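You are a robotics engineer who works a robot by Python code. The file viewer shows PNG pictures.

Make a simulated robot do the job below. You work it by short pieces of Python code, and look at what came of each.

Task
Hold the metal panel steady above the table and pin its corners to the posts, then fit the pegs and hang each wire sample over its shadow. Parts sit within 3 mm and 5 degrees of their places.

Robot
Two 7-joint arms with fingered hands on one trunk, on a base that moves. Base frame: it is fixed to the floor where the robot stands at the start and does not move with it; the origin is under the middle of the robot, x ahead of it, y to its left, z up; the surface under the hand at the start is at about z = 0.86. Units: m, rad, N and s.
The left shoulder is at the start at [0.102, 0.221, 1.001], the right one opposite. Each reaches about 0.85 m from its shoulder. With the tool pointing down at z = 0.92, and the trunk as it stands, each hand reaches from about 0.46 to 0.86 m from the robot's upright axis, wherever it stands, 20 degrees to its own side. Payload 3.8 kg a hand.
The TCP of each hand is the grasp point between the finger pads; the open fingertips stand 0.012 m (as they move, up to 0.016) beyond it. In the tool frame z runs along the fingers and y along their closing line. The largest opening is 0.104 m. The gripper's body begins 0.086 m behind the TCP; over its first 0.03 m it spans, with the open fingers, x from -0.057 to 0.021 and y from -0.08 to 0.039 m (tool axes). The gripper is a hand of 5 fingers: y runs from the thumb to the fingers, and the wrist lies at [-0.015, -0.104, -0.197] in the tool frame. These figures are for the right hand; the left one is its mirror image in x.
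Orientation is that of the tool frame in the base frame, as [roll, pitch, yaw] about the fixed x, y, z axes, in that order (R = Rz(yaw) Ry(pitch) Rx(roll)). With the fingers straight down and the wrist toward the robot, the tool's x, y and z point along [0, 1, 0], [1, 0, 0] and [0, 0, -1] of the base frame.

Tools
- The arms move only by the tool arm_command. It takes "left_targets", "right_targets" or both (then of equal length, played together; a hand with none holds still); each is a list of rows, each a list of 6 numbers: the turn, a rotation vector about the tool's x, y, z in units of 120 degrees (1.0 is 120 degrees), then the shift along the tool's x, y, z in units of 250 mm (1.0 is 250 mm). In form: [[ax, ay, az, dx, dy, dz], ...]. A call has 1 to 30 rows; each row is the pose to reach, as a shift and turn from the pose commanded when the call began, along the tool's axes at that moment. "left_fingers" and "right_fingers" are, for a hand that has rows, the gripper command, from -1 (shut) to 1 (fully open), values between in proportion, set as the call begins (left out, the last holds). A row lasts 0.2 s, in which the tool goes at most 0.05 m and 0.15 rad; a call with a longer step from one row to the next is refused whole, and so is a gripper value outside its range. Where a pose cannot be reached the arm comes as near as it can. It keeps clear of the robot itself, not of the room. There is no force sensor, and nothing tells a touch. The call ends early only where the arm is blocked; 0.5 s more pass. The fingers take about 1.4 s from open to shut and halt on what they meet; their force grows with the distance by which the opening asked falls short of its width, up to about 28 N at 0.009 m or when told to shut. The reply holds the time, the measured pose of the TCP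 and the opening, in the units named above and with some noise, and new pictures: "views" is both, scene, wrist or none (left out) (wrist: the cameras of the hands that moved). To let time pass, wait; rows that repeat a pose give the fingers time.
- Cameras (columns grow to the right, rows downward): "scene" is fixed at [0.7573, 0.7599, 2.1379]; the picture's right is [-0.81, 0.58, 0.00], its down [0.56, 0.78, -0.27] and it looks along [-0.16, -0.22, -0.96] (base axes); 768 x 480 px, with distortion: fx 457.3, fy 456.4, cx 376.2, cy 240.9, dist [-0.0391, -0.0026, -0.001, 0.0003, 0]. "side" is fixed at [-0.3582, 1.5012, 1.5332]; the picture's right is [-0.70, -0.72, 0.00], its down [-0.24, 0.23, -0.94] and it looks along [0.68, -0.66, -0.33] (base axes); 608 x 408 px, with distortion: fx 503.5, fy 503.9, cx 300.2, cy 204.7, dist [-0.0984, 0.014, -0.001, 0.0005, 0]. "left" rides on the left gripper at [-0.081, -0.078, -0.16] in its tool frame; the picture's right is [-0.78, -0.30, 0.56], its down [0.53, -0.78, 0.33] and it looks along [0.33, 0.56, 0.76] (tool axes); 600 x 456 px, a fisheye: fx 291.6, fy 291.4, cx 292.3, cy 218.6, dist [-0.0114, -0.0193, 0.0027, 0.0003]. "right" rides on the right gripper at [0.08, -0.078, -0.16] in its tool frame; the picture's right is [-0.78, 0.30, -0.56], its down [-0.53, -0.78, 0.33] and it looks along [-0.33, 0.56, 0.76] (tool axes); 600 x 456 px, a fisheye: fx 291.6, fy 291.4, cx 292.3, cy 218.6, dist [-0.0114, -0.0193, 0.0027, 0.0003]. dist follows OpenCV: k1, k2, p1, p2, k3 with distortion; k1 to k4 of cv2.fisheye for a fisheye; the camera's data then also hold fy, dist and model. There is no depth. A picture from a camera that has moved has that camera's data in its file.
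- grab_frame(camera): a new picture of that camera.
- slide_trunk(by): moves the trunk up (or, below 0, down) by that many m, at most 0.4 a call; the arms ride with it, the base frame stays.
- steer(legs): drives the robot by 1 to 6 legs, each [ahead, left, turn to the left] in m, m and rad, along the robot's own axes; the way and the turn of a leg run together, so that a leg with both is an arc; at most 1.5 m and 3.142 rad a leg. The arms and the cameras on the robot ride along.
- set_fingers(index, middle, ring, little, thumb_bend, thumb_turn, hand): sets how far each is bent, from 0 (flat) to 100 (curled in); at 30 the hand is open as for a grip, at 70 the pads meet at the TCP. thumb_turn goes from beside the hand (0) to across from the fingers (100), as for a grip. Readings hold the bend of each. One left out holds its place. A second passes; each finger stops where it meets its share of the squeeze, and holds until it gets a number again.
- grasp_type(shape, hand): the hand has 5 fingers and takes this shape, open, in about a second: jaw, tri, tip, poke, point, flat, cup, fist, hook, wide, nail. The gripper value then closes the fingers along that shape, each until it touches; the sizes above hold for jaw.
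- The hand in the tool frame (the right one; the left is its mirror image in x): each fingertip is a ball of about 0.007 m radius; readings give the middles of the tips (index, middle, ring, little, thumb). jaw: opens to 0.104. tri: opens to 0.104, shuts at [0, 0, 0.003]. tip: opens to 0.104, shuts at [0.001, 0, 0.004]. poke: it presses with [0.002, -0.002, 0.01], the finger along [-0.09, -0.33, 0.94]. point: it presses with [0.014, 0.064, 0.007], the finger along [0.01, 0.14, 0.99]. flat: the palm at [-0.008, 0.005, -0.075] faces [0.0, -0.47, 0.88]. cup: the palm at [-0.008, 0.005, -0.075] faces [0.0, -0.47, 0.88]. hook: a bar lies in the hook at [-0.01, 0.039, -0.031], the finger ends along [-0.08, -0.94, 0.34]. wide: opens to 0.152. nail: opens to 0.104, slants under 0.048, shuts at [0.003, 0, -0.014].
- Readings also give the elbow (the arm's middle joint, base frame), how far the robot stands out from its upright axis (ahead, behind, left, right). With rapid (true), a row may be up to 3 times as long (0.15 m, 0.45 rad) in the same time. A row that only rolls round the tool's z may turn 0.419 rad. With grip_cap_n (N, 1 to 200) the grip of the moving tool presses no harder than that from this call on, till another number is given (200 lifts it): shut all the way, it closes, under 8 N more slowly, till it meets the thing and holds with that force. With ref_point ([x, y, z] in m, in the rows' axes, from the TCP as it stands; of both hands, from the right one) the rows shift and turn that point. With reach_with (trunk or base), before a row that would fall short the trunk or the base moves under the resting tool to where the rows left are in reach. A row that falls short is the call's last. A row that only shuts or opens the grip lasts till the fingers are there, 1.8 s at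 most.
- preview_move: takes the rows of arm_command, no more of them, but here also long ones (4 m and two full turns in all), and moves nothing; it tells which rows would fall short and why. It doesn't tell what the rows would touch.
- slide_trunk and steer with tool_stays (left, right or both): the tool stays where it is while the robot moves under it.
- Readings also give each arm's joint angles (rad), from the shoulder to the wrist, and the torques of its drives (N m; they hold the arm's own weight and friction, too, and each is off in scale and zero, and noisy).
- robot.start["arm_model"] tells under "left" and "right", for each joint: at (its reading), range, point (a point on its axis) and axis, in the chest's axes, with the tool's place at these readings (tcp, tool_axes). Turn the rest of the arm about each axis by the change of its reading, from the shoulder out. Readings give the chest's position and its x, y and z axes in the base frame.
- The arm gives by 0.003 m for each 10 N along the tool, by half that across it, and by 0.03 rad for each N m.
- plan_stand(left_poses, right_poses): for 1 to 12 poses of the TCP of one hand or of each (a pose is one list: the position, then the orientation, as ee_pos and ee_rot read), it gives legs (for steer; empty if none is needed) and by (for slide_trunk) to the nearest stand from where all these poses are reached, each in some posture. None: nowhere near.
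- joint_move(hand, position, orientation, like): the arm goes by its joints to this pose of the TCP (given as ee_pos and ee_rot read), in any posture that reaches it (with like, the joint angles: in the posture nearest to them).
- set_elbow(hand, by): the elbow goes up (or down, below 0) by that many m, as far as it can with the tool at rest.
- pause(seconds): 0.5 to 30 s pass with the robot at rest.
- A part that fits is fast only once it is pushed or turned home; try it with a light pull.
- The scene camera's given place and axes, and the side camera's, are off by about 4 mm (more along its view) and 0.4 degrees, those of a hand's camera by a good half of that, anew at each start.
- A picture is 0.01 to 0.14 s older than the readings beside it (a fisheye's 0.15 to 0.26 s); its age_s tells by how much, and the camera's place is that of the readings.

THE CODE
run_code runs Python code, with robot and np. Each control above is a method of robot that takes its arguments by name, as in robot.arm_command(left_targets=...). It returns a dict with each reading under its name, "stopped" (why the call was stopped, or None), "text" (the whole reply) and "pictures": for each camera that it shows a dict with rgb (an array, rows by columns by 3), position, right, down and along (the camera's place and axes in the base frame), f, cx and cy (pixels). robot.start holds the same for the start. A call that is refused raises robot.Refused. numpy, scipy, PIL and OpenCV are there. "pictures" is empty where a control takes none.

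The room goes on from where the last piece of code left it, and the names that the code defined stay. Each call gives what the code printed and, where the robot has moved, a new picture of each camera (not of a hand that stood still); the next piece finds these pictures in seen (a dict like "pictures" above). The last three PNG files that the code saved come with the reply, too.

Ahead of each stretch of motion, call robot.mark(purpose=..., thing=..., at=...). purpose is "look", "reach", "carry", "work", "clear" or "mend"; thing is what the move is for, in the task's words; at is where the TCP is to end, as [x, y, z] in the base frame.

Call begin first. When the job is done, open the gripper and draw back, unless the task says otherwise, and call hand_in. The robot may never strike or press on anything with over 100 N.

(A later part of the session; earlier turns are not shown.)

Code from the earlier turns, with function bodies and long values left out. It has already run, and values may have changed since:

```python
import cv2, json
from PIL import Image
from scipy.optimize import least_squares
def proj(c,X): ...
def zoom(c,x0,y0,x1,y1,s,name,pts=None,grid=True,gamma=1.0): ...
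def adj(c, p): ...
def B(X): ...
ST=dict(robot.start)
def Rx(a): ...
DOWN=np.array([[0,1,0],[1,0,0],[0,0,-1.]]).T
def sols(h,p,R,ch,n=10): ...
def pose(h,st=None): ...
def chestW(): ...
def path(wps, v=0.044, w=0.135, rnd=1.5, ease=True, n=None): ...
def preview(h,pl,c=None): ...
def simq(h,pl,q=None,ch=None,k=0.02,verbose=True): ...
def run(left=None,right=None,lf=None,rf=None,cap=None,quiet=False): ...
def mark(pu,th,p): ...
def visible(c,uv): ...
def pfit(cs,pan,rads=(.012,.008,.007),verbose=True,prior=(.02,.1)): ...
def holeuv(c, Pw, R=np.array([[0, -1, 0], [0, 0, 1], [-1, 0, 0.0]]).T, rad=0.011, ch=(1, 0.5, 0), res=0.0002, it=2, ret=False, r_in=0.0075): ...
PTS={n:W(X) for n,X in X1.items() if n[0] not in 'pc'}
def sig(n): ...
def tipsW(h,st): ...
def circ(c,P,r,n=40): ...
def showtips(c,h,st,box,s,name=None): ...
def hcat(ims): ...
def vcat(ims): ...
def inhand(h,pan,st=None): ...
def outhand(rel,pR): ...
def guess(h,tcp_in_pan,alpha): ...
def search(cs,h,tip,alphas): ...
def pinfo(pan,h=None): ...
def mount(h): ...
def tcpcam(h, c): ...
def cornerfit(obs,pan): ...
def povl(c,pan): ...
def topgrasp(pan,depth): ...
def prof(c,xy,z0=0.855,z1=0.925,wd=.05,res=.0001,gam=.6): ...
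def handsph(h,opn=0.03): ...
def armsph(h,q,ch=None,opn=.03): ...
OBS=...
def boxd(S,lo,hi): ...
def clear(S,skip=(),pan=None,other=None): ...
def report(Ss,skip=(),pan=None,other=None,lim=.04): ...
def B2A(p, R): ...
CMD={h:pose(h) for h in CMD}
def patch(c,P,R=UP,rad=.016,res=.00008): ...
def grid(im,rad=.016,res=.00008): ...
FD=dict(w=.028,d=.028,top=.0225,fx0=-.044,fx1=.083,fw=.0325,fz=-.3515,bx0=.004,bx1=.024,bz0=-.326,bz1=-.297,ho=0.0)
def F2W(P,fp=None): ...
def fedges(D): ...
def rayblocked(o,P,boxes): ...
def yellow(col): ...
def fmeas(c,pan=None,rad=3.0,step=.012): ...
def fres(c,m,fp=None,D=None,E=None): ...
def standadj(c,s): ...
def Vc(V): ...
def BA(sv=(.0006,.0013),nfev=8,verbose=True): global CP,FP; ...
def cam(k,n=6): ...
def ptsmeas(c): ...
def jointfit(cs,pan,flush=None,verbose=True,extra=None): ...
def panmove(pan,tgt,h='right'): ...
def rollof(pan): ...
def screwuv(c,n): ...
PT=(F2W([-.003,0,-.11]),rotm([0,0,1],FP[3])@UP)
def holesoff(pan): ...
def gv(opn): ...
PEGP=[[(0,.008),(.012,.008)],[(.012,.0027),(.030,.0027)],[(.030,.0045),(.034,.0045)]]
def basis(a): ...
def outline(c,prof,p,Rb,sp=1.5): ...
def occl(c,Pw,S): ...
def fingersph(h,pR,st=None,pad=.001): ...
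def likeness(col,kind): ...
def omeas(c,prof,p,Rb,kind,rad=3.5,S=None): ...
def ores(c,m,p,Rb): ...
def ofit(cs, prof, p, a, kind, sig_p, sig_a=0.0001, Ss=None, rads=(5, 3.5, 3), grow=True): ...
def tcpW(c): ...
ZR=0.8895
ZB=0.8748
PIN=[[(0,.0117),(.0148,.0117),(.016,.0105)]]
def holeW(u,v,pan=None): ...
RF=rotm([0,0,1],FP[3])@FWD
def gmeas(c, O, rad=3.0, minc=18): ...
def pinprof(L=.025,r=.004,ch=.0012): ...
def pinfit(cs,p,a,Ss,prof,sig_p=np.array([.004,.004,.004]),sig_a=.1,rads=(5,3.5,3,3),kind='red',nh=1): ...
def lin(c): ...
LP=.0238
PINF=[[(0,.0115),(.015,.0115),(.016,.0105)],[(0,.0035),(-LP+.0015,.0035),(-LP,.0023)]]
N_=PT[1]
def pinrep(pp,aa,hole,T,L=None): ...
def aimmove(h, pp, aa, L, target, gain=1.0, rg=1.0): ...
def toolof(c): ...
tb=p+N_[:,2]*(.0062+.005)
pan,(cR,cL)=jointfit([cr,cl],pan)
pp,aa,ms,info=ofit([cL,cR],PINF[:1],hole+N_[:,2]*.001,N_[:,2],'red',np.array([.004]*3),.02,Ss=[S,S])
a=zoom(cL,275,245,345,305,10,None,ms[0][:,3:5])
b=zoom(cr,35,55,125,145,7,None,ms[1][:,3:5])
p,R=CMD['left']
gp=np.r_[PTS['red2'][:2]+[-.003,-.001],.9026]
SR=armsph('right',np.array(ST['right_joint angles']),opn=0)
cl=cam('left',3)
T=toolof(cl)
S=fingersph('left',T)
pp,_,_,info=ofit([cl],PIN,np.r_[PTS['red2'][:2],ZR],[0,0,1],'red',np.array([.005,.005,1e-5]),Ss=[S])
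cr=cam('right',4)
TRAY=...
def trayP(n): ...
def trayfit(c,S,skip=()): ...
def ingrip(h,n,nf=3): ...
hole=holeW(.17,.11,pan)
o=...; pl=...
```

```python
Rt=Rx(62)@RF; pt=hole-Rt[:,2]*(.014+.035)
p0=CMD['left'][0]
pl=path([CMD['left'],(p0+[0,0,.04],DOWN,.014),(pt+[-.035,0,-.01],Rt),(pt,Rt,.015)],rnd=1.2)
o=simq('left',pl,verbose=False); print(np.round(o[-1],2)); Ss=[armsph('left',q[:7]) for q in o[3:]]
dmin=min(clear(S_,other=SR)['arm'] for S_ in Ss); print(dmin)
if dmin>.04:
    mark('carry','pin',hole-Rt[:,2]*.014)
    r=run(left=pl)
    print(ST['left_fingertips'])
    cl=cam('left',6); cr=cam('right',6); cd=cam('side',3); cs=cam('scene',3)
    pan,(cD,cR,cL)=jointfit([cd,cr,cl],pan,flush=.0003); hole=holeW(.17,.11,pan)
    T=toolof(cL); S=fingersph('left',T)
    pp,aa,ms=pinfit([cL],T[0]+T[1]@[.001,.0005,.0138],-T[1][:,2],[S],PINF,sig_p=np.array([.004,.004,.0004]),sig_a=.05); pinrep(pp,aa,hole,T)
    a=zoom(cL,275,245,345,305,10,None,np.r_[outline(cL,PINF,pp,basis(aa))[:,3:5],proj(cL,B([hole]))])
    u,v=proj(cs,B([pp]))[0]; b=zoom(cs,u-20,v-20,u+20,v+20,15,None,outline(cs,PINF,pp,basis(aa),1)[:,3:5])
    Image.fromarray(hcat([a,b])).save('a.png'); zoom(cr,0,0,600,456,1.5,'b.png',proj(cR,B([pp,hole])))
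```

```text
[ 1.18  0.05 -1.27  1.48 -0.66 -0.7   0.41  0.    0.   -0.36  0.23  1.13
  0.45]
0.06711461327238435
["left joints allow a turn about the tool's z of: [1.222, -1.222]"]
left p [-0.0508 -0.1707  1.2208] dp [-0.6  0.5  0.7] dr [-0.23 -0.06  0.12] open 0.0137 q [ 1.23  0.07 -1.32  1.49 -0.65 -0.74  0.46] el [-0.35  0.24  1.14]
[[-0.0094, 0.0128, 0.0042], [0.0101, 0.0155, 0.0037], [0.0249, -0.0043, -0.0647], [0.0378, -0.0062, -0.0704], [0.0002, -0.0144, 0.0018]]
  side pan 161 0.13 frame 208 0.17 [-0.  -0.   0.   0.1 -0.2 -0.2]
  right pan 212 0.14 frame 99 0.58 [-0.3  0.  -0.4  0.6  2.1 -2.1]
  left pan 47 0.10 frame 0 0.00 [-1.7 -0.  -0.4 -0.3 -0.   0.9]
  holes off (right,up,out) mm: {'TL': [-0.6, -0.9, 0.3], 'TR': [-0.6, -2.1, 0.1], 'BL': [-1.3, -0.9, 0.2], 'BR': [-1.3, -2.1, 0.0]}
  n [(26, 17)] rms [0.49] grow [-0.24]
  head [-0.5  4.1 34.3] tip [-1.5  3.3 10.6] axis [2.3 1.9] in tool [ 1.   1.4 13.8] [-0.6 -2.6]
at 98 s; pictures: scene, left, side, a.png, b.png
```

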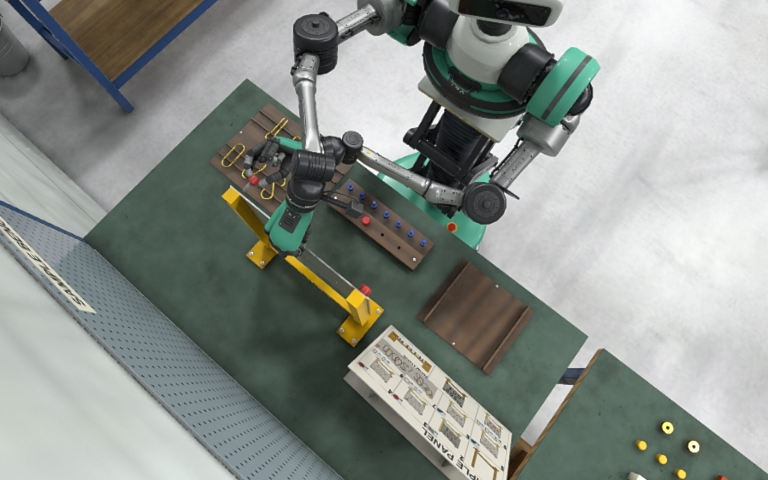

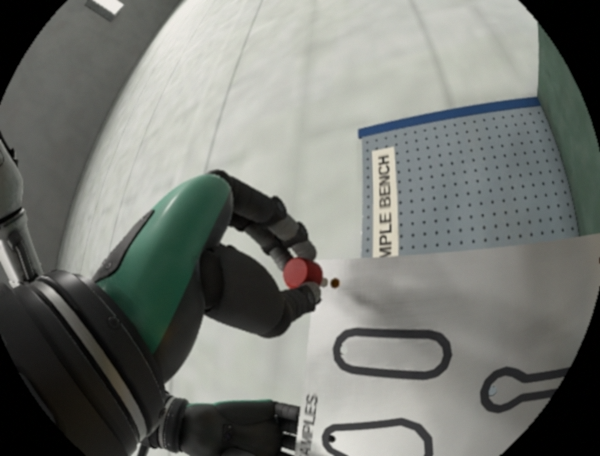

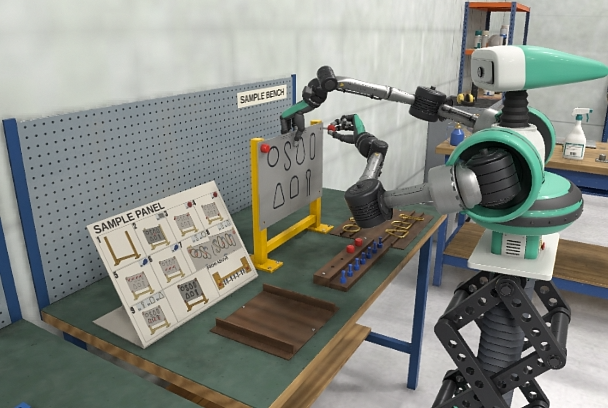

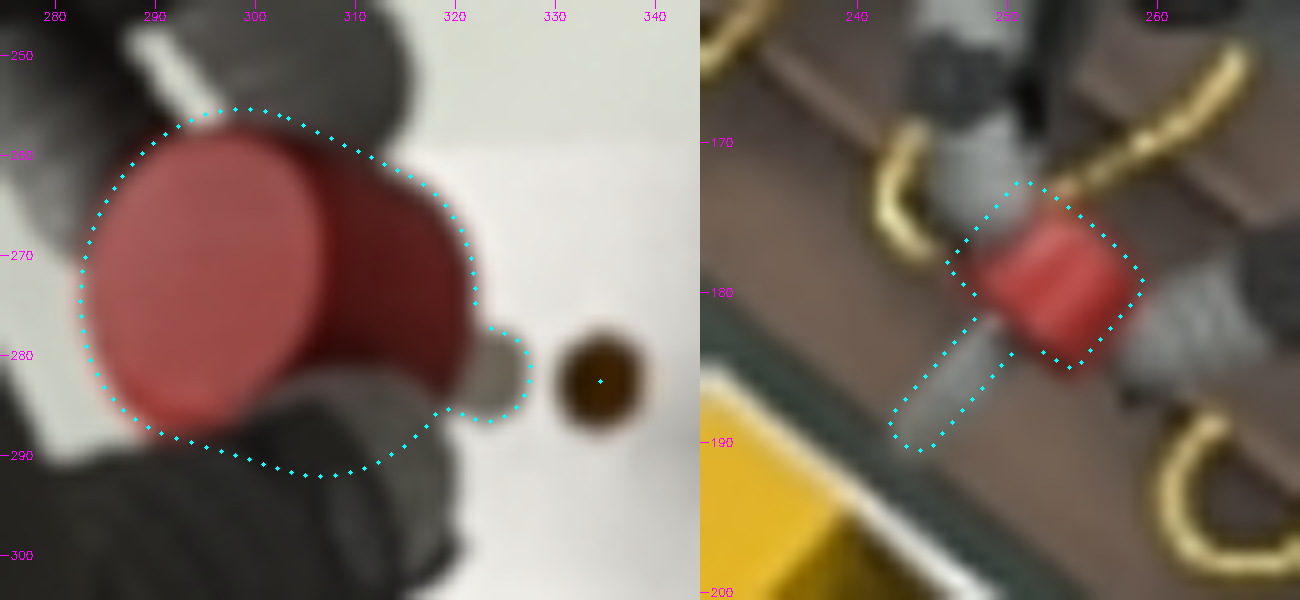

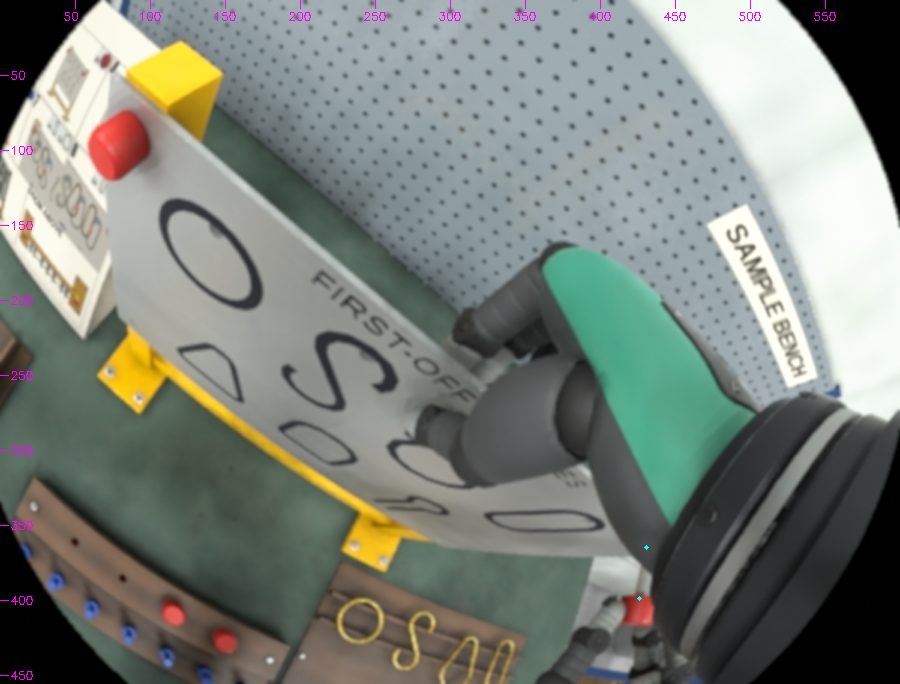

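```python
pr,Rr=CMD['right']
pin_t=(T[1].T@(pp-T[0]),T[1].T@aa)
tg=aimmove('left',pp,aa,LP,holeW(.17,.11)+N_@[-.0003,-.0007,.004],rg=.7)
r=run(left=path([CMD['left'],(tg[0],tg[1],.003)]),right=path([CMD['right'],(pr+[0,0,.0009],Rr,.0003)]))
cl=cam('left',5); cr=cam('right',5); cd=cam('side',3)
pan,(cD,cR,cL)=jointfit([cd,cr,cl],pan,flush=.0003); hole=holeW(.17,.11,pan)
T=toolof(cL); S=fingersph('left',T)
pp,aa,ms=pinfit([cL],T[0]+T[1]@pin_t[0],T[1]@pin_t[1],[S],PINF,sig_p=np.array([.001,.001,.0003]),sig_a=.015); pinrep(pp,aa,hole,T)
a=zoom(cL,275,245,345,305,10,None,np.r_[outline(cL,PINF,pp,basis(aa))[:,3:5],proj(cL,B([hole]))])
b=zoom(cr,400,345,460,425,8,None,np.r_[outline(cR,PINF,pp,basis(aa))[:,3:5],proj(cR,B([hole]))])
Image.fromarray(hcat([a,b])).save('a.png')
```

```text
["left joints allow a turn about the tool's z of: [1.396, -1.222]", "right joints allow a turn about the tool's z of: [0.873, -0.349]"]
left p [-0.044  -0.1724  1.2175] dp [-0.5 -0.6  0.3] dr [ 0.06 -0.03  0.02] open 0.0136 q [ 1.22  0.07 -1.32  1.46 -0.71 -0.68  0.51] el [-0.35  0.24  1.14]
right p [ 1.0000e-04 -7.0000e-04  1.2022e+00] dp [-2.4 -1.4  0.5] dr [ 0.09 -0.24  0.23] open 0.0001 q [ 1.87  0.24 -1.49  1.04 -1.89  1.33 -2.42] el [-0.34 -0.23  1.32]
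  side pan 164 0.13 frame 208 0.17 [-0.  -0.   0.   0.1 -0.1 -0.1]
  right pan 210 0.15 frame 98 0.45 [-0.2  0.1 -0.4  0.6  1.7 -2.2]
  left pan 42 0.11 frame 0 0.00 [-1.   0.9  0.5 -0.3  0.   1. ]
  holes off (right,up,out) mm: {'TL': [-0.6, -1.0, 0.3], 'TR': [-0.6, -2.1, 0.1], 'BL': [-1.3, -1.0, 0.2], 'BR': [-1.3, -2.1, 0.1]}
  n [(29, 15)] rms [0.42] grow [-0.21]
  head [ 0.2  1.8 26.3] tip [-0.5 -0.2  2.6] axis [1.8 4.8] in tool [ 1.   0.9 13.7] [-3.9 -5.6]
at 99 s; pictures: scene, left, side, a.png
```

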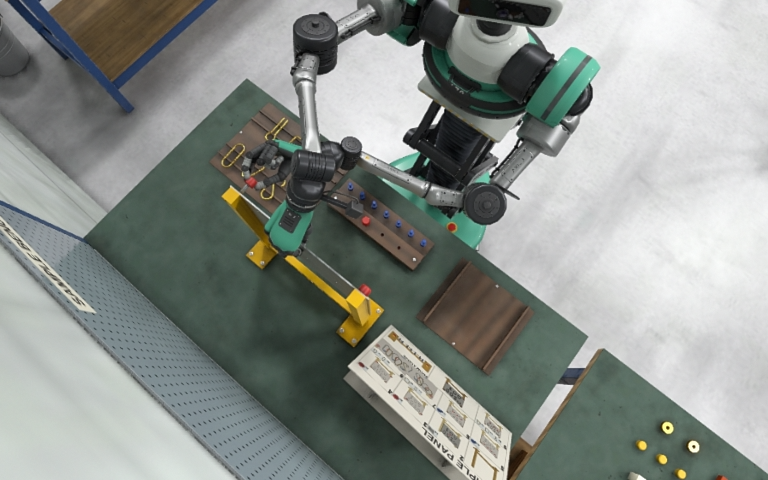

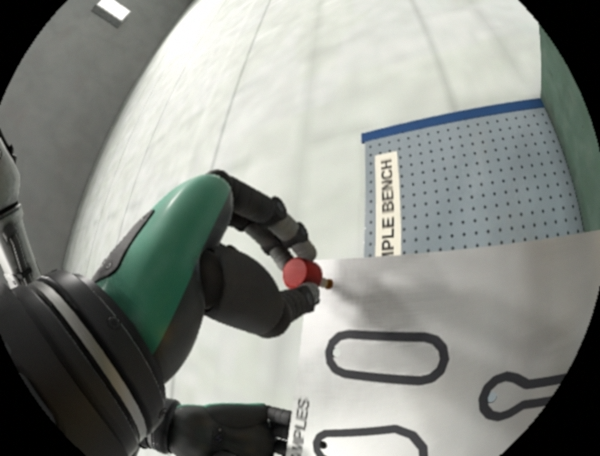

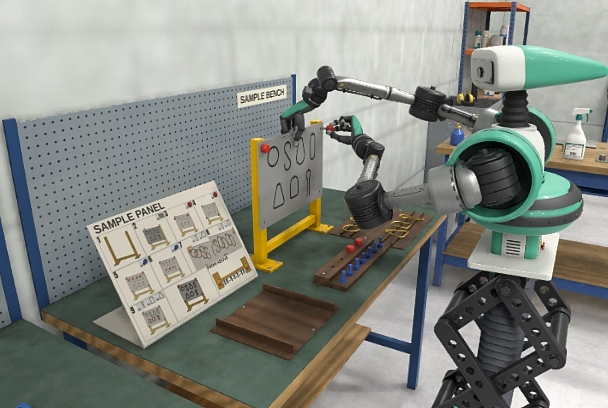

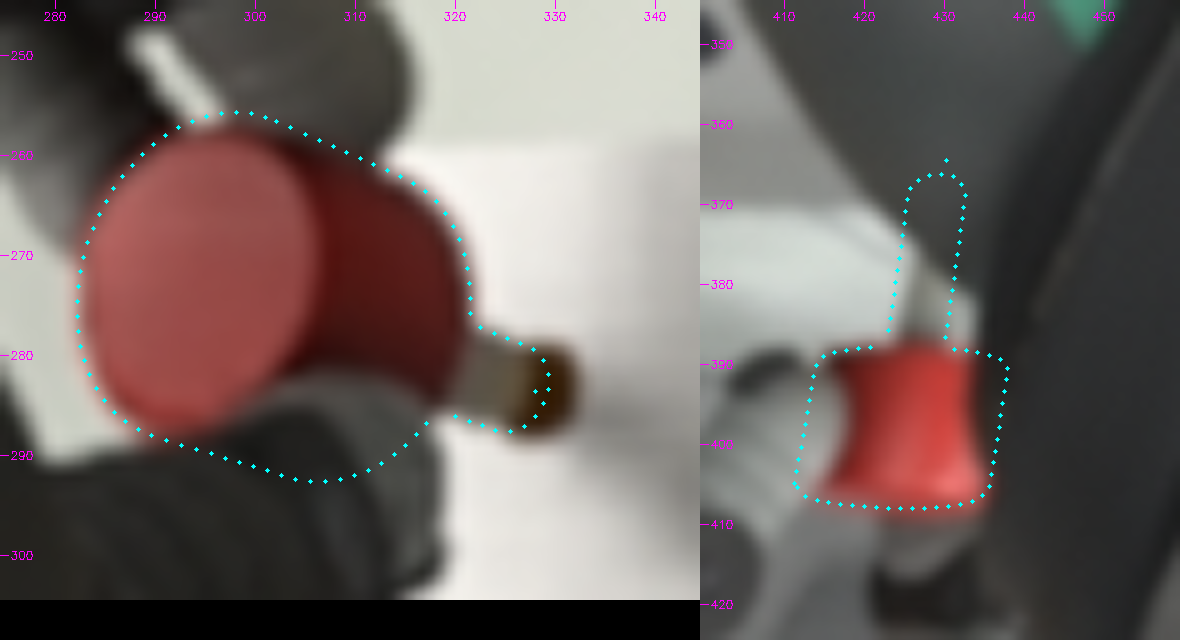

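```python
pp,aa=T[0]+T[1]@pin_t[0],T[1]@pin_t[1]; pinrep(pp,aa,hole,T)
pr,Rr=CMD['right']
tg=aimmove('left',pp,aa,LP,holeW(.17,.11)+N_@[-.0004,-.0009,.0022],rg=0)
tin=tg[0]-N_[:,2]*.014
mark('work','pin',tin)
tq=np.array(ST['left_joint torques'])
r=run(left=[tg]*3+path([tg,(tin,tg[1],.003)]),right=path([CMD['right'],(pr+[0,0,.0012],Rr,.0008)]))
print(np.round(np.array(ST['left_joint torques'])-tq,2),ST['left_fingertips'])
cl=cam('left',4); cr=cam('right',4); cd=cam('side',2)
pan,(cD,cR,cL)=jointfit([cd,cr,cl],pan,flush=.0003); hole=holeW(.17,.11,pan)
T=toolof(cL); S=fingersph('left',T)
pp,aa,ms,info=ofit([cL],PINF[:1],T[0]+T[1]@pin_t[0],T[1]@pin_t[1],'red',np.array([.002,.002,.001]),.03,Ss=[S]); print(info); pinrep(pp,aa,hole,T)
a=zoom(cL,275,245,345,305,10,None,ms[0][:,3:5]); b=zoom(cr,400,345,460,425,8,None,np.r_[outline(cR,PINF,pp,basis(aa))[:,3:5],proj(cR,B([hole]))])
Image.fromarray(hcat([a,b])).save('a.png')
```

```text
head [ 0.7  2.  26.3] tip [0.4 1.8 2.5] axis [0.6 0.5] in tool [ 1.   1.4 13.8] [-0.6 -2.6]
["left joints allow a turn about the tool's z of: [1.396, -1.047]", "right joints allow a turn about the tool's z of: [0.873, -0.349]"]
left p [-0.0326 -0.1718  1.2173] dp [-3.5 -0.2  0.6] dr [ 0.06 -0.03 -0.1 ] open 0.014 q [ 1.23  0.06 -1.31  1.41 -0.74 -0.64  0.54] el [-0.35  0.24  1.14]
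right p [ 3.0000e-04 -9.0000e-04  1.2026e+00] dp [-2.2 -1.6 -0.3] dr [ 0.02 -0.08 -0.12] open 0.0001 q [ 1.87  0.23 -1.49  1.02 -1.88  1.33 -2.42] el [-0.34 -0.23  1.32]
[ 1.1   1.31  0.71 -1.61  0.2  -0.39 -0.04] [[-0.0089, 0.012, 0.0042], [0.0085, 0.0157, 0.0024], [0.0244, -0.0039, -0.066], [0.0369, -0.0049, -0.0708], [-0.0017, -0.0144, 0.0033]]
  side pan 159 0.11 frame 207 0.15 [-0.  -0.   0.   0.1 -0.1 -0.1]
  right pan 211 0.14 frame 96 0.55 [-0.3 -0.6 -1.   2.6  1.1 -2.2]
  left pan 37 0.11 frame 0 0.00 [-0.9  1.4  0.7 -0.1  0.1  1. ]
  holes off (right,up,out) mm: {'TL': [-0.6, -0.9, 0.1], 'TR': [-0.6, -0.8, 0.3], 'BL': [-0.6, -0.9, 0.2], 'BR': [-0.6, -0.8, 0.4]}
n [30] rms [0.32] grow [-0.02]
  head [ 0.2  0.2 15.4] tip [-0.7  1.1 -8.3] axis [ 2.1 -2.1] in tool [ 1.6  0.3 13.8] [ 2.5 -2.8]
at 101 s; pictures: scene, left, side, a.png
```

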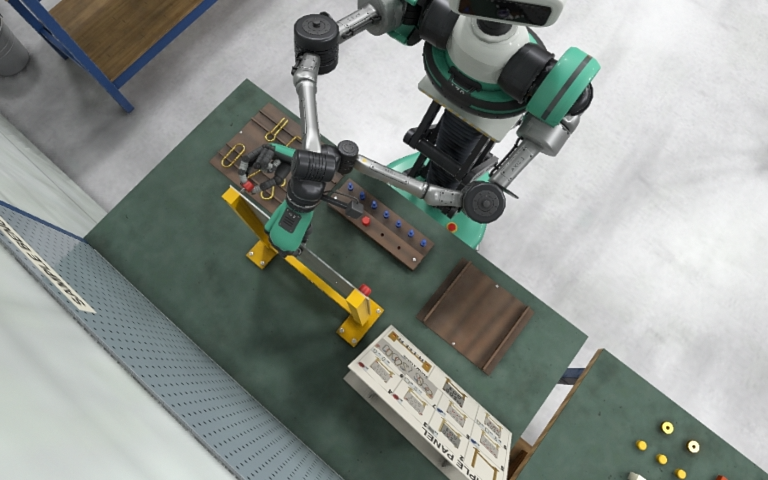

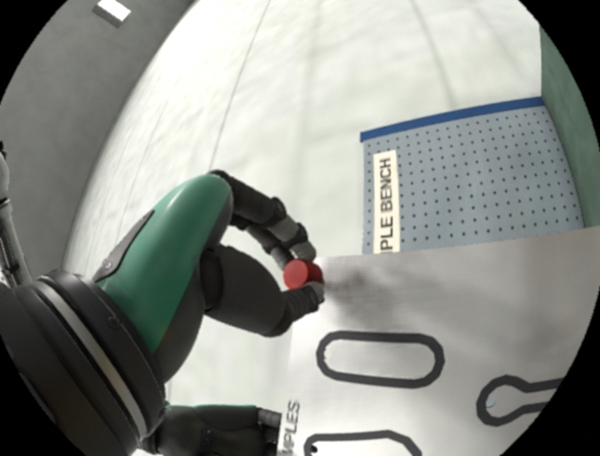

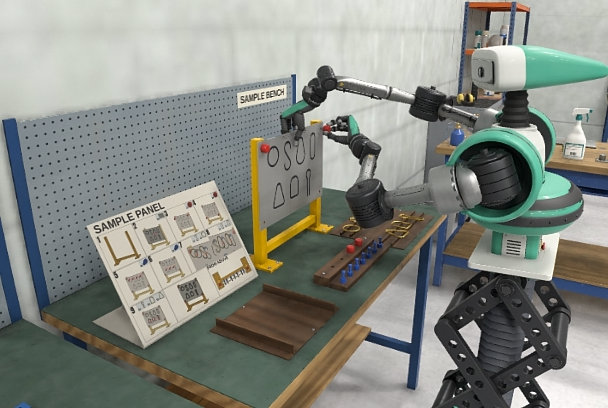

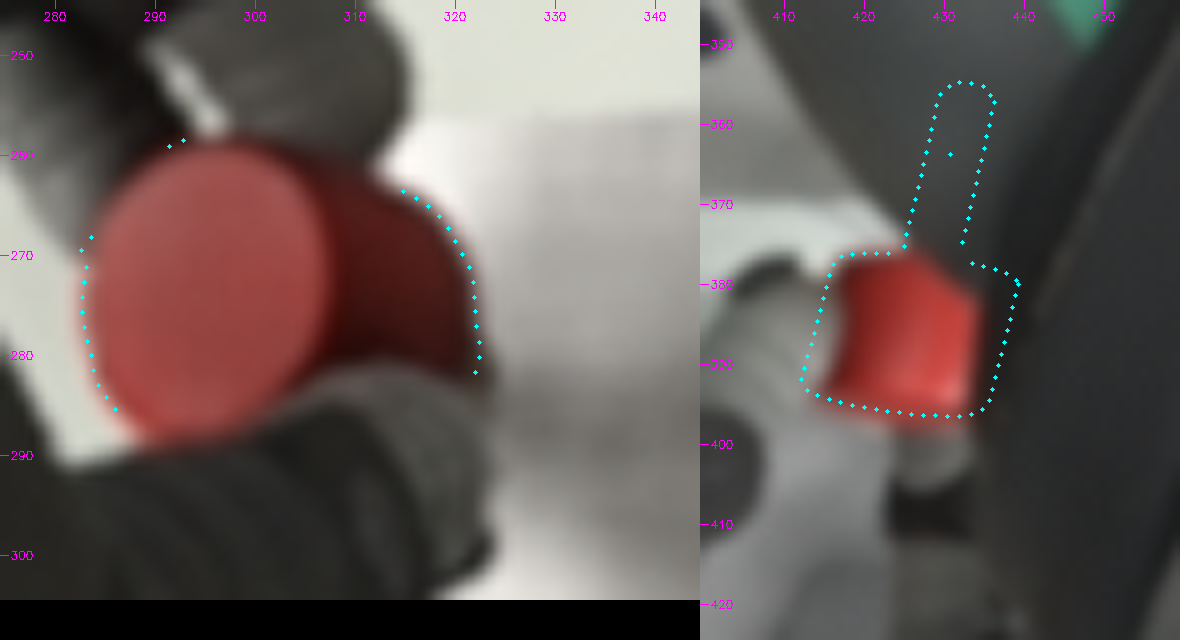

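```python
def headout(h,hole_uv,extra=True,pin_t=None,prof=None,kind='red'):
    global pan
    c=cam(h,4); cd=cam('side',2)
    pan,(cD,cH)=jointfit([cd,c],pan,flush=.0003,verbose=False); hole=holeW(*hole_uv,pan); T=toolof(cH); S=fingersph(h,T)
    return c,cH,hole,T,S
p,R=CMD['left']; tin=p-N_[:,2]*(.0154+.0035)
mark('work','pin',tin)
tq=np.array(ST['left_joint torques'])
r=run(left=path([CMD['left'],(tin,R,.0035)]))
print(np.round(np.array(ST['left_joint torques'])-tq,2),ST['left_fingertips'])
cl=cam('left',4); cr=cam('right',4); cd=cam('side',2); cs=cam('scene',3)
pan,(cD,cR,cL)=jointfit([cd,cr,cl],pan,flush=.0003); hole=holeW(.17,.11,pan)
T=toolof(cL); S=fingersph('left',T)
pp,aa,ms,info=ofit([cL],PINF[:1],hole+N_[:,2]*.001,N_[:,2],'red',np.array([.0005,.0005,.004]),.02,Ss=[S]); print(info); pinrep(pp,aa,hole,T)
a=zoom(cL,275,245,345,305,10,None,ms[0][:,3:5]); u,v=proj(cs,B([pp]))[0]; b=zoom(cs,u-20,v-20,u+20,v+20,15,None,outline(cs,PINF[:1],hole,basis(N_[:,2]),1)[:,3:5])
Image.fromarray(hcat([a,b])).save('a.png')
```

```text
["left joints allow a turn about the tool's z of: [1.222, -1.047]"]
left p [-0.0193 -0.1737  1.218 ] dp [-9.1 -2.   1.3] dr [ 0.12 -0.19 -0.17] open 0.0131 q [ 1.24  0.03 -1.31  1.33 -0.77 -0.6   0.59] el [-0.35  0.23  1.14]
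[ 1.35  2.6   1.5  -3.36  0.26 -0.82 -0.11] [[-0.0075, 0.0122, 0.0043], [0.0062, 0.0151, 0.0036], [0.0244, -0.0039, -0.066], [0.0369, -0.0049, -0.0708], [-0.0027, -0.016, 0.0031]]
  side pan 165 0.11 frame 205 0.15 [-0.  -0.   0.   0.1 -0.1 -0.2]
  right pan 210 0.14 frame 99 0.47 [-0.2  0.7 -1.4  1.2  1.1 -2.1]
  left pan 31 0.12 frame 0 0.00 [-1.4 -0.1 -0.3 -0.1  0.1  0.7]
  holes off (right,up,out) mm: {'TL': [-0.5, 0.1, 0.1], 'TR': [-0.5, 0.1, 0.1], 'BL': [-0.5, 0.1, 0.2], 'BR': [-0.5, 0.1, 0.1]}
n [30] rms [0.22] grow [-0.08]
  head [ 0.8 -0.3  2.8] tip [  0.4   0.1 -21. ] axis [ 0.9 -0.9] in tool [ 2.1  0.4 13.9] [ 0.8 -2.5]
at 103 s; pictures: scene, left, side, a.png
```

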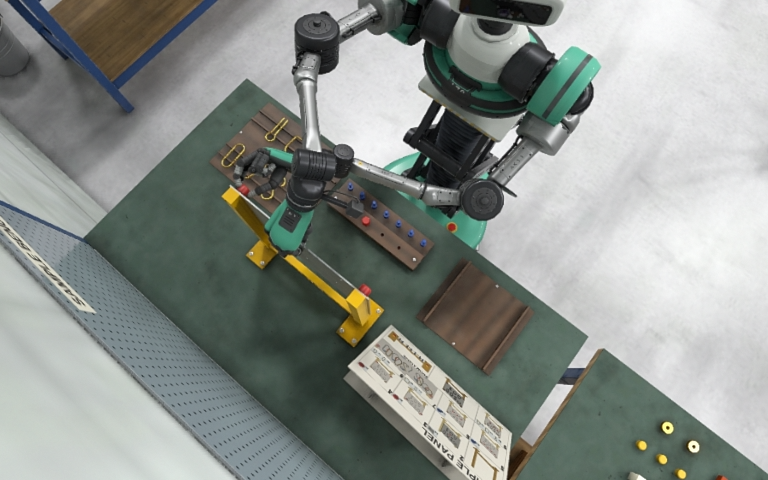

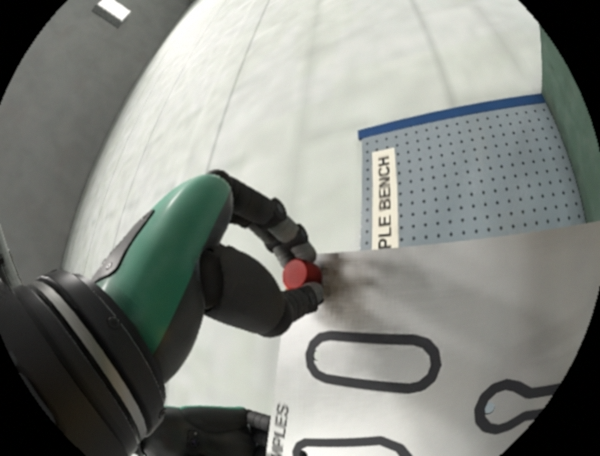

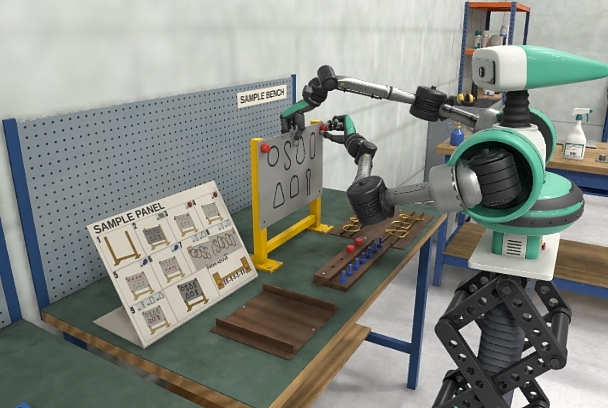

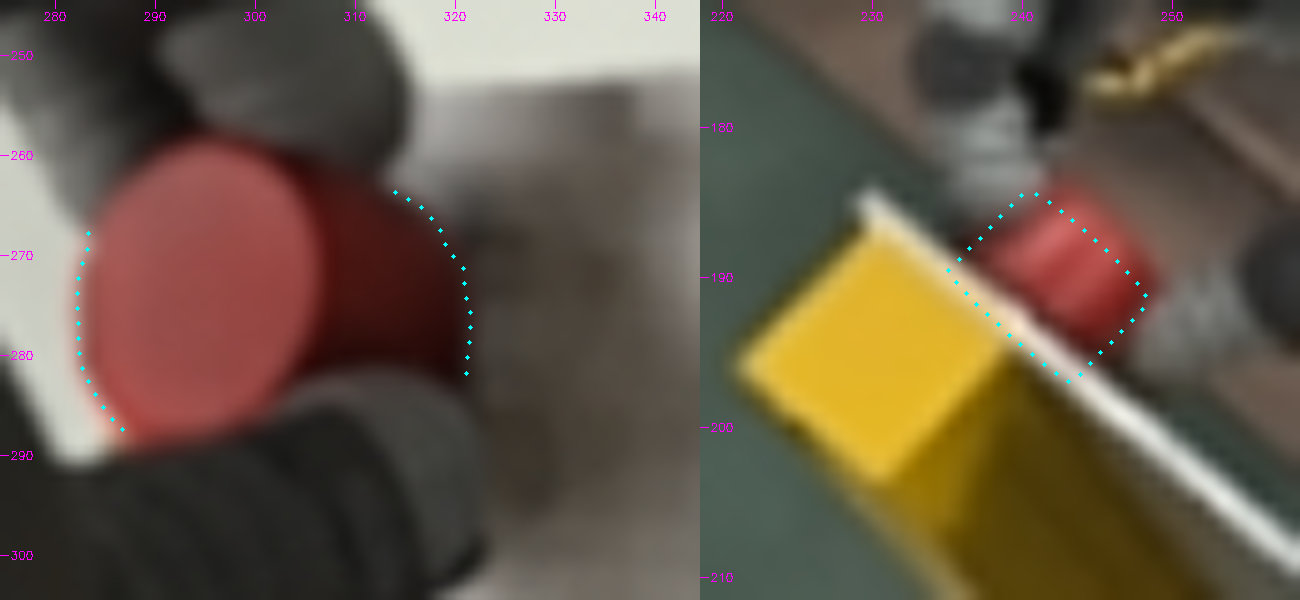

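```python
p,R=CMD['left']; tin=p-N_[:,2]*.004+[0,.0007,0]
r=run(left=path([CMD['left'],(tin,R,.002)]))
print(np.round(np.array(ST['left_joint torques'])-tq,2),ST['left_fingertips'])
cl=cam('left',4); cr=cam('right',4); cd=cam('side',2); cs=cam('scene',3)
pan,(cD,cR,cL)=jointfit([cd,cr,cl],pan,flush=.0003); hole=holeW(.17,.11,pan)
T=toolof(cL); S=fingersph('left',T)
pp,aa,ms,info=ofit([cL],PINF[:1],hole+N_[:,2]*.001,N_[:,2],'red',np.array([.0005,.0005,.004]),.02,Ss=[S]); print(info); pinrep(pp,aa,hole,T)
def scenepin(cs,hole,prof=PINF[:1]):
    u,v=proj(cs,B([hole]))[0]; return zoom(cs,u-14,v-20,u+20,v+14,15,None,outline(cs,prof,hole,basis(N_[:,2]),1)[:,3:5])
Image.fromarray(hcat([scenepin(cs,holeW(.17,.11,pan)),scenepin(cs,holeW(-.17,.11,pan))])).save('a.png')
```

```text
["left joints allow a turn about the tool's z of: [1.222, -1.222]"]
left p [-0.0167 -0.1752  1.2185] dp [-10.5  -4.2   1.8] dr [ 0.12 -0.11 -0.19] open 0.0131 q [ 1.24  0.03 -1.3   1.32 -0.77 -0.59  0.6 ] el [-0.35  0.23  1.14]
[ 1.81  3.69  2.2  -3.28  0.01 -0.9  -0.07] [[-0.0075, 0.0122, 0.0043], [0.0062, 0.0151, 0.0036], [0.0244, -0.0039, -0.066], [0.0369, -0.0049, -0.0708], [-0.0027, -0.016, 0.0031]]
  side pan 163 0.12 frame 206 0.16 [-0.  -0.   0.   0.1 -0.1 -0.1]
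  right pan 214 0.14 frame 101 0.51 [-0.2  0.7 -1.5  1.   0.9 -2. ]
  left pan 31 0.14 frame 0 0.00 [-1.6  0.5  0.8  0.2  0.2  1.1]
  holes off (right,up,out) mm: {'TL': [-0.6, -0.0, 0.2], 'TR': [-0.6, 0.1, 0.1], 'BL': [-0.5, -0.0, 0.2], 'BR': [-0.5, 0.1, 0.1]}
n [30] rms [0.18] grow [-0.08]
  head [ 0.7 -0.3 -0.6] tip [  0.3   0.  -24.4] axis [ 1.  -0.8] in tool [ 2.1  0.  13.6] [ 0.9 -2.6]
at 104 s; pictures: scene, side, a.png
```

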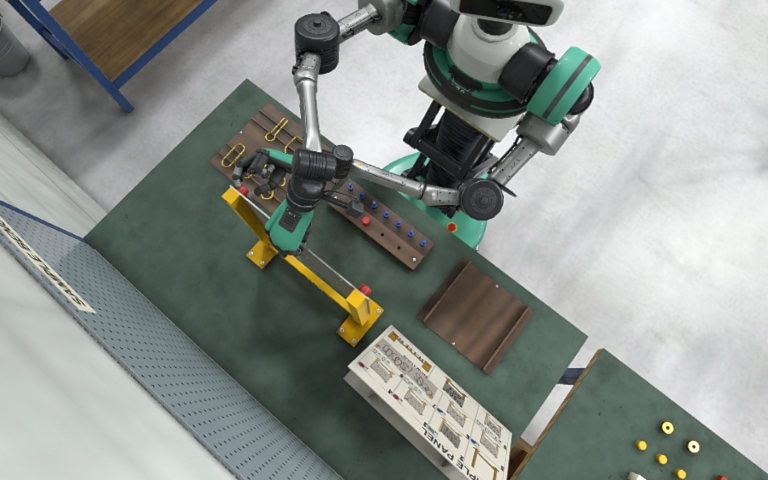

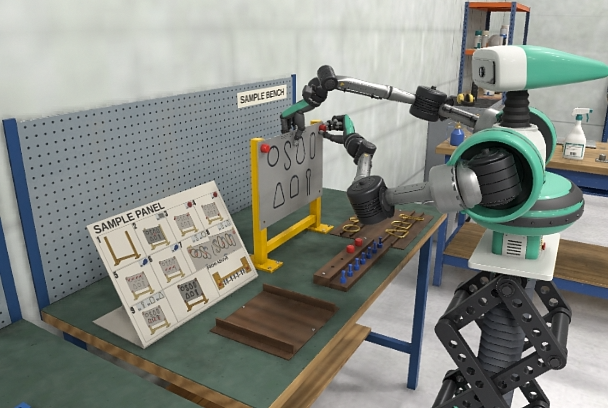

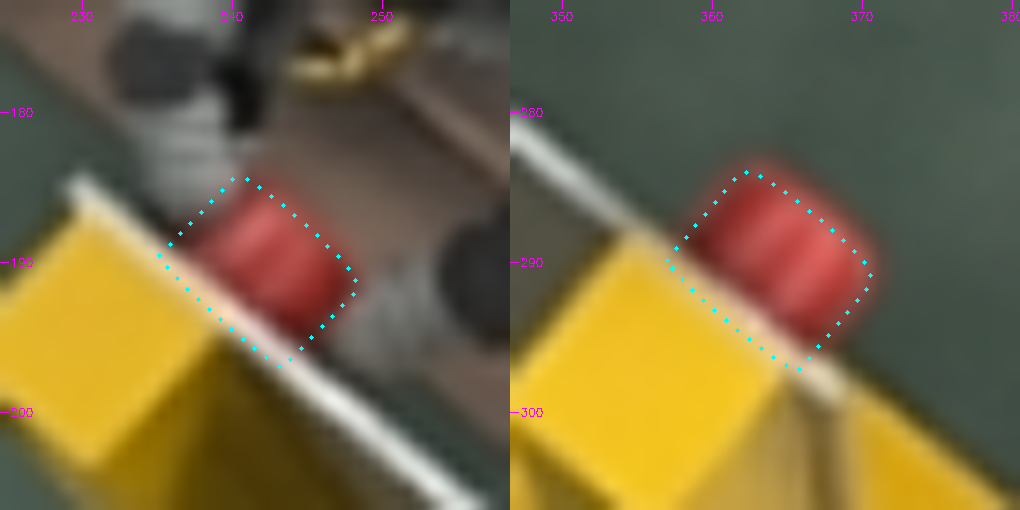

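```python
import inspect
TRAY.pop('red2',None); OBS.pop('red2',None); OBS.pop('red3',None)
hTR=holeW(.17,.11)
p,R=CMD['left']; pm,Rm=pose('left')
print(p,pm)
p1=np.array([pm[0]-0.001,pm[1],p[2]]); p2=p1+[-.005,0,0]
mark('work','top right pin: light pull',p2)
r=run(left=[((p+p1)/2,R),(p1,R),((p1+p2)/2,R),(p2,R)],lf=-1,cap=3)
cl=cam('left',4); cs=cam('scene',6)
u,v=proj(cl,B([hTR]))[0]
a=zoom(cl,u-70,v-60,u+70,v+60,4,None,outline(cl,PINF[:1],hTR,basis(N_[:,2]),2)[:,3:5])
b=scenepin(cs,hTR)
Image.fromarray(hcat([a,b])).save('a.png')
```

```text
[-0.00619787 -0.1710074   1.21669958] [-0.01670611 -0.17520859  1.2185    ]
["left joints allow a turn about the tool's z of: [1.222, -1.047]"]
left p [-0.0198 -0.1758  1.2169] dp [ 2.9 -0.6  0.2] dr [ 0.06 -0.03  0.19] open 0.0152 q [ 1.24  0.03 -1.3   1.34 -0.76 -0.61  0.57] el [-0.35  0.22  1.14]
at 105 s; pictures: scene, side, a.png
```

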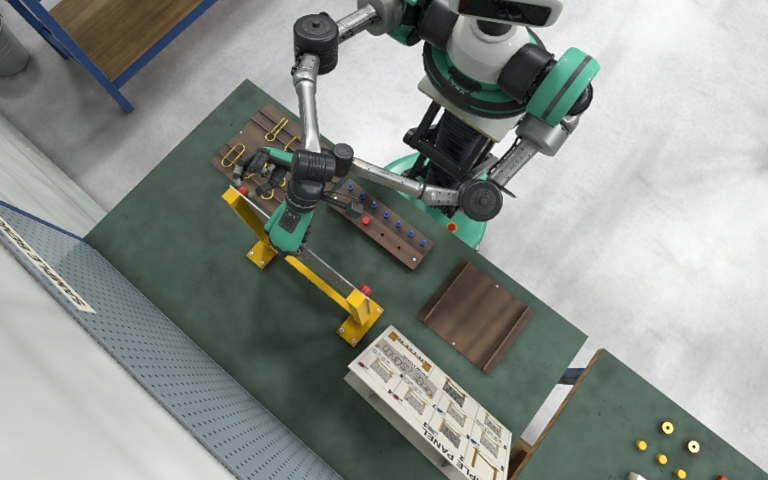

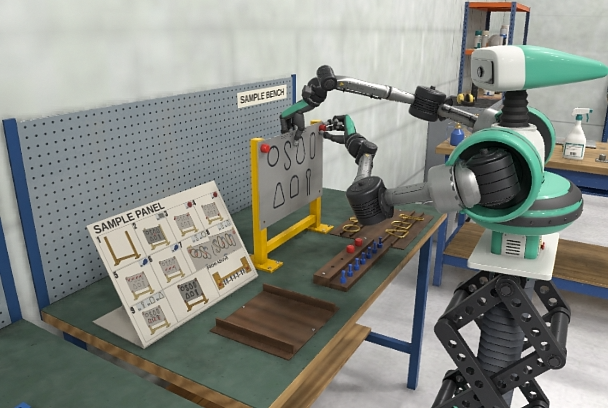

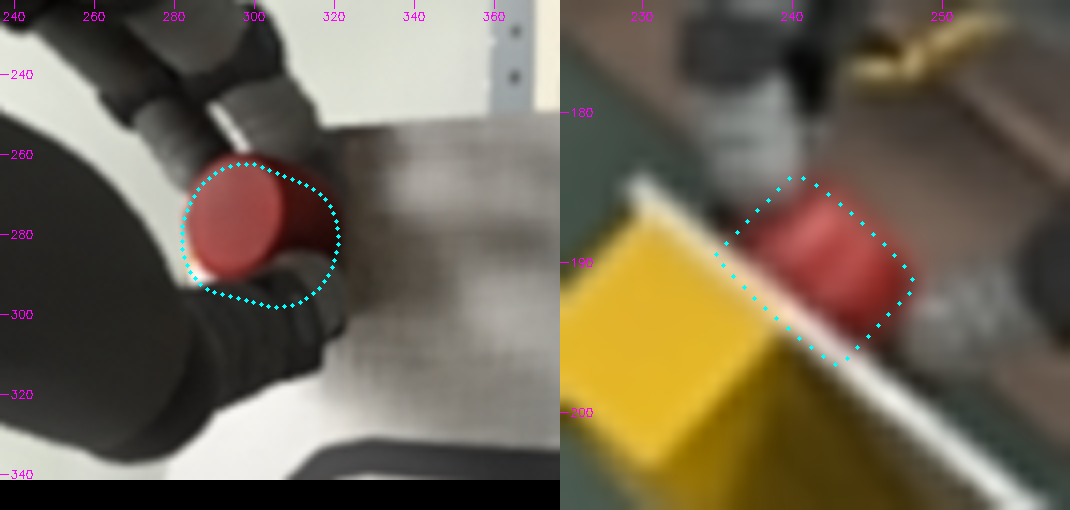

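```python
cs=cam('scene',10); cd=cam('side',10)
a=zoom(cd,85,175,260,350,5,None,grid=False)
b=cv2.rotate(zoom(cs,335,315,525,480,5,None,grid=False),cv2.ROTATE_180)
Image.fromarray(hcat([a,b])).save('a.png')
ch=chestW()
Sr=armsph('right',ST['right_joint angles'])
for nm,(u,v) in dict(BL=(-.17,-.11),BR=(.17,-.11)).items():
    p=holeW(u,v)+N_[:,2]*.014
    for roll in (-150,-120,-100,-80,-60,-40):
        R=Rx(roll)@RF
        for m,q,el in sols('left',p,R,ch,8)[:2]:
            c=clear(armsph('left',q),other=Sr); k=min((k for k in c if k not in('postL','postR')),key=c.get)
            print(nm,roll,'m %.2f'%m,np.round(q,2),np.round(el,2),k,round(c[k]*1e3))
```

```text
BL -150 m 0.59 [ 1.02  0.53 -1.29  1.65  0.04 -1.42 -2.28] [-0.4   0.37  1.1 ] bar 35
BL -150 m 0.27 [ 0.36 -0.13 -0.3   1.65  2.49  1.16  0.05] [-0.51  0.2   0.98] bar 35
BL -120 m 0.39 [ 1.13  0.43 -1.53  1.51 -0.12 -1.62 -2.49] [-0.38  0.34  1.12] bar 33
BL -120 m 0.31 [ 0.39 -0.09 -0.44  1.51  2.11  1.17 -0.02] [-0.5   0.21  0.98] bar 33
BL -100 m 0.28 [ 1.31  0.34 -1.87  1.4  -0.06 -1.73 -2.54] [-0.36  0.32  1.15] sheet1 34
BL -100 m 0.22 [ 0.34 -0.18 -0.36  1.4   1.73  1.05 -0.11] [-0.52  0.19  0.98] sheet1 34
BL -80 m 0.36 [ 0.39 -0.04 -0.51  1.31  1.61  1.13 -0.15] [-0.5   0.22  0.98] blue4 18
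BL -60 m 0.25 [ 0.32 -0.15 -0.31  1.23  1.11  0.96 -0.16] [-0.52  0.19  0.98] trayR -10
BL -60 m 0.09 [ 0.51  0.15 -0.78  1.23 -1.5  -1.27  2.91] [-0.48  0.27  0.99] trayR -10
BL -40 m 0.43 [ 0.37  0.03 -0.49  1.19  1.1   1.04 -0.29] [-0.51  0.24  0.98] trayR -34
BL -40 m 0.22 [ 0.55  0.25 -0.9   1.19 -1.61 -1.28  2.78] [-0.47  0.3   1.  ] trayR -34
at 105 s; pictures: a.png
```

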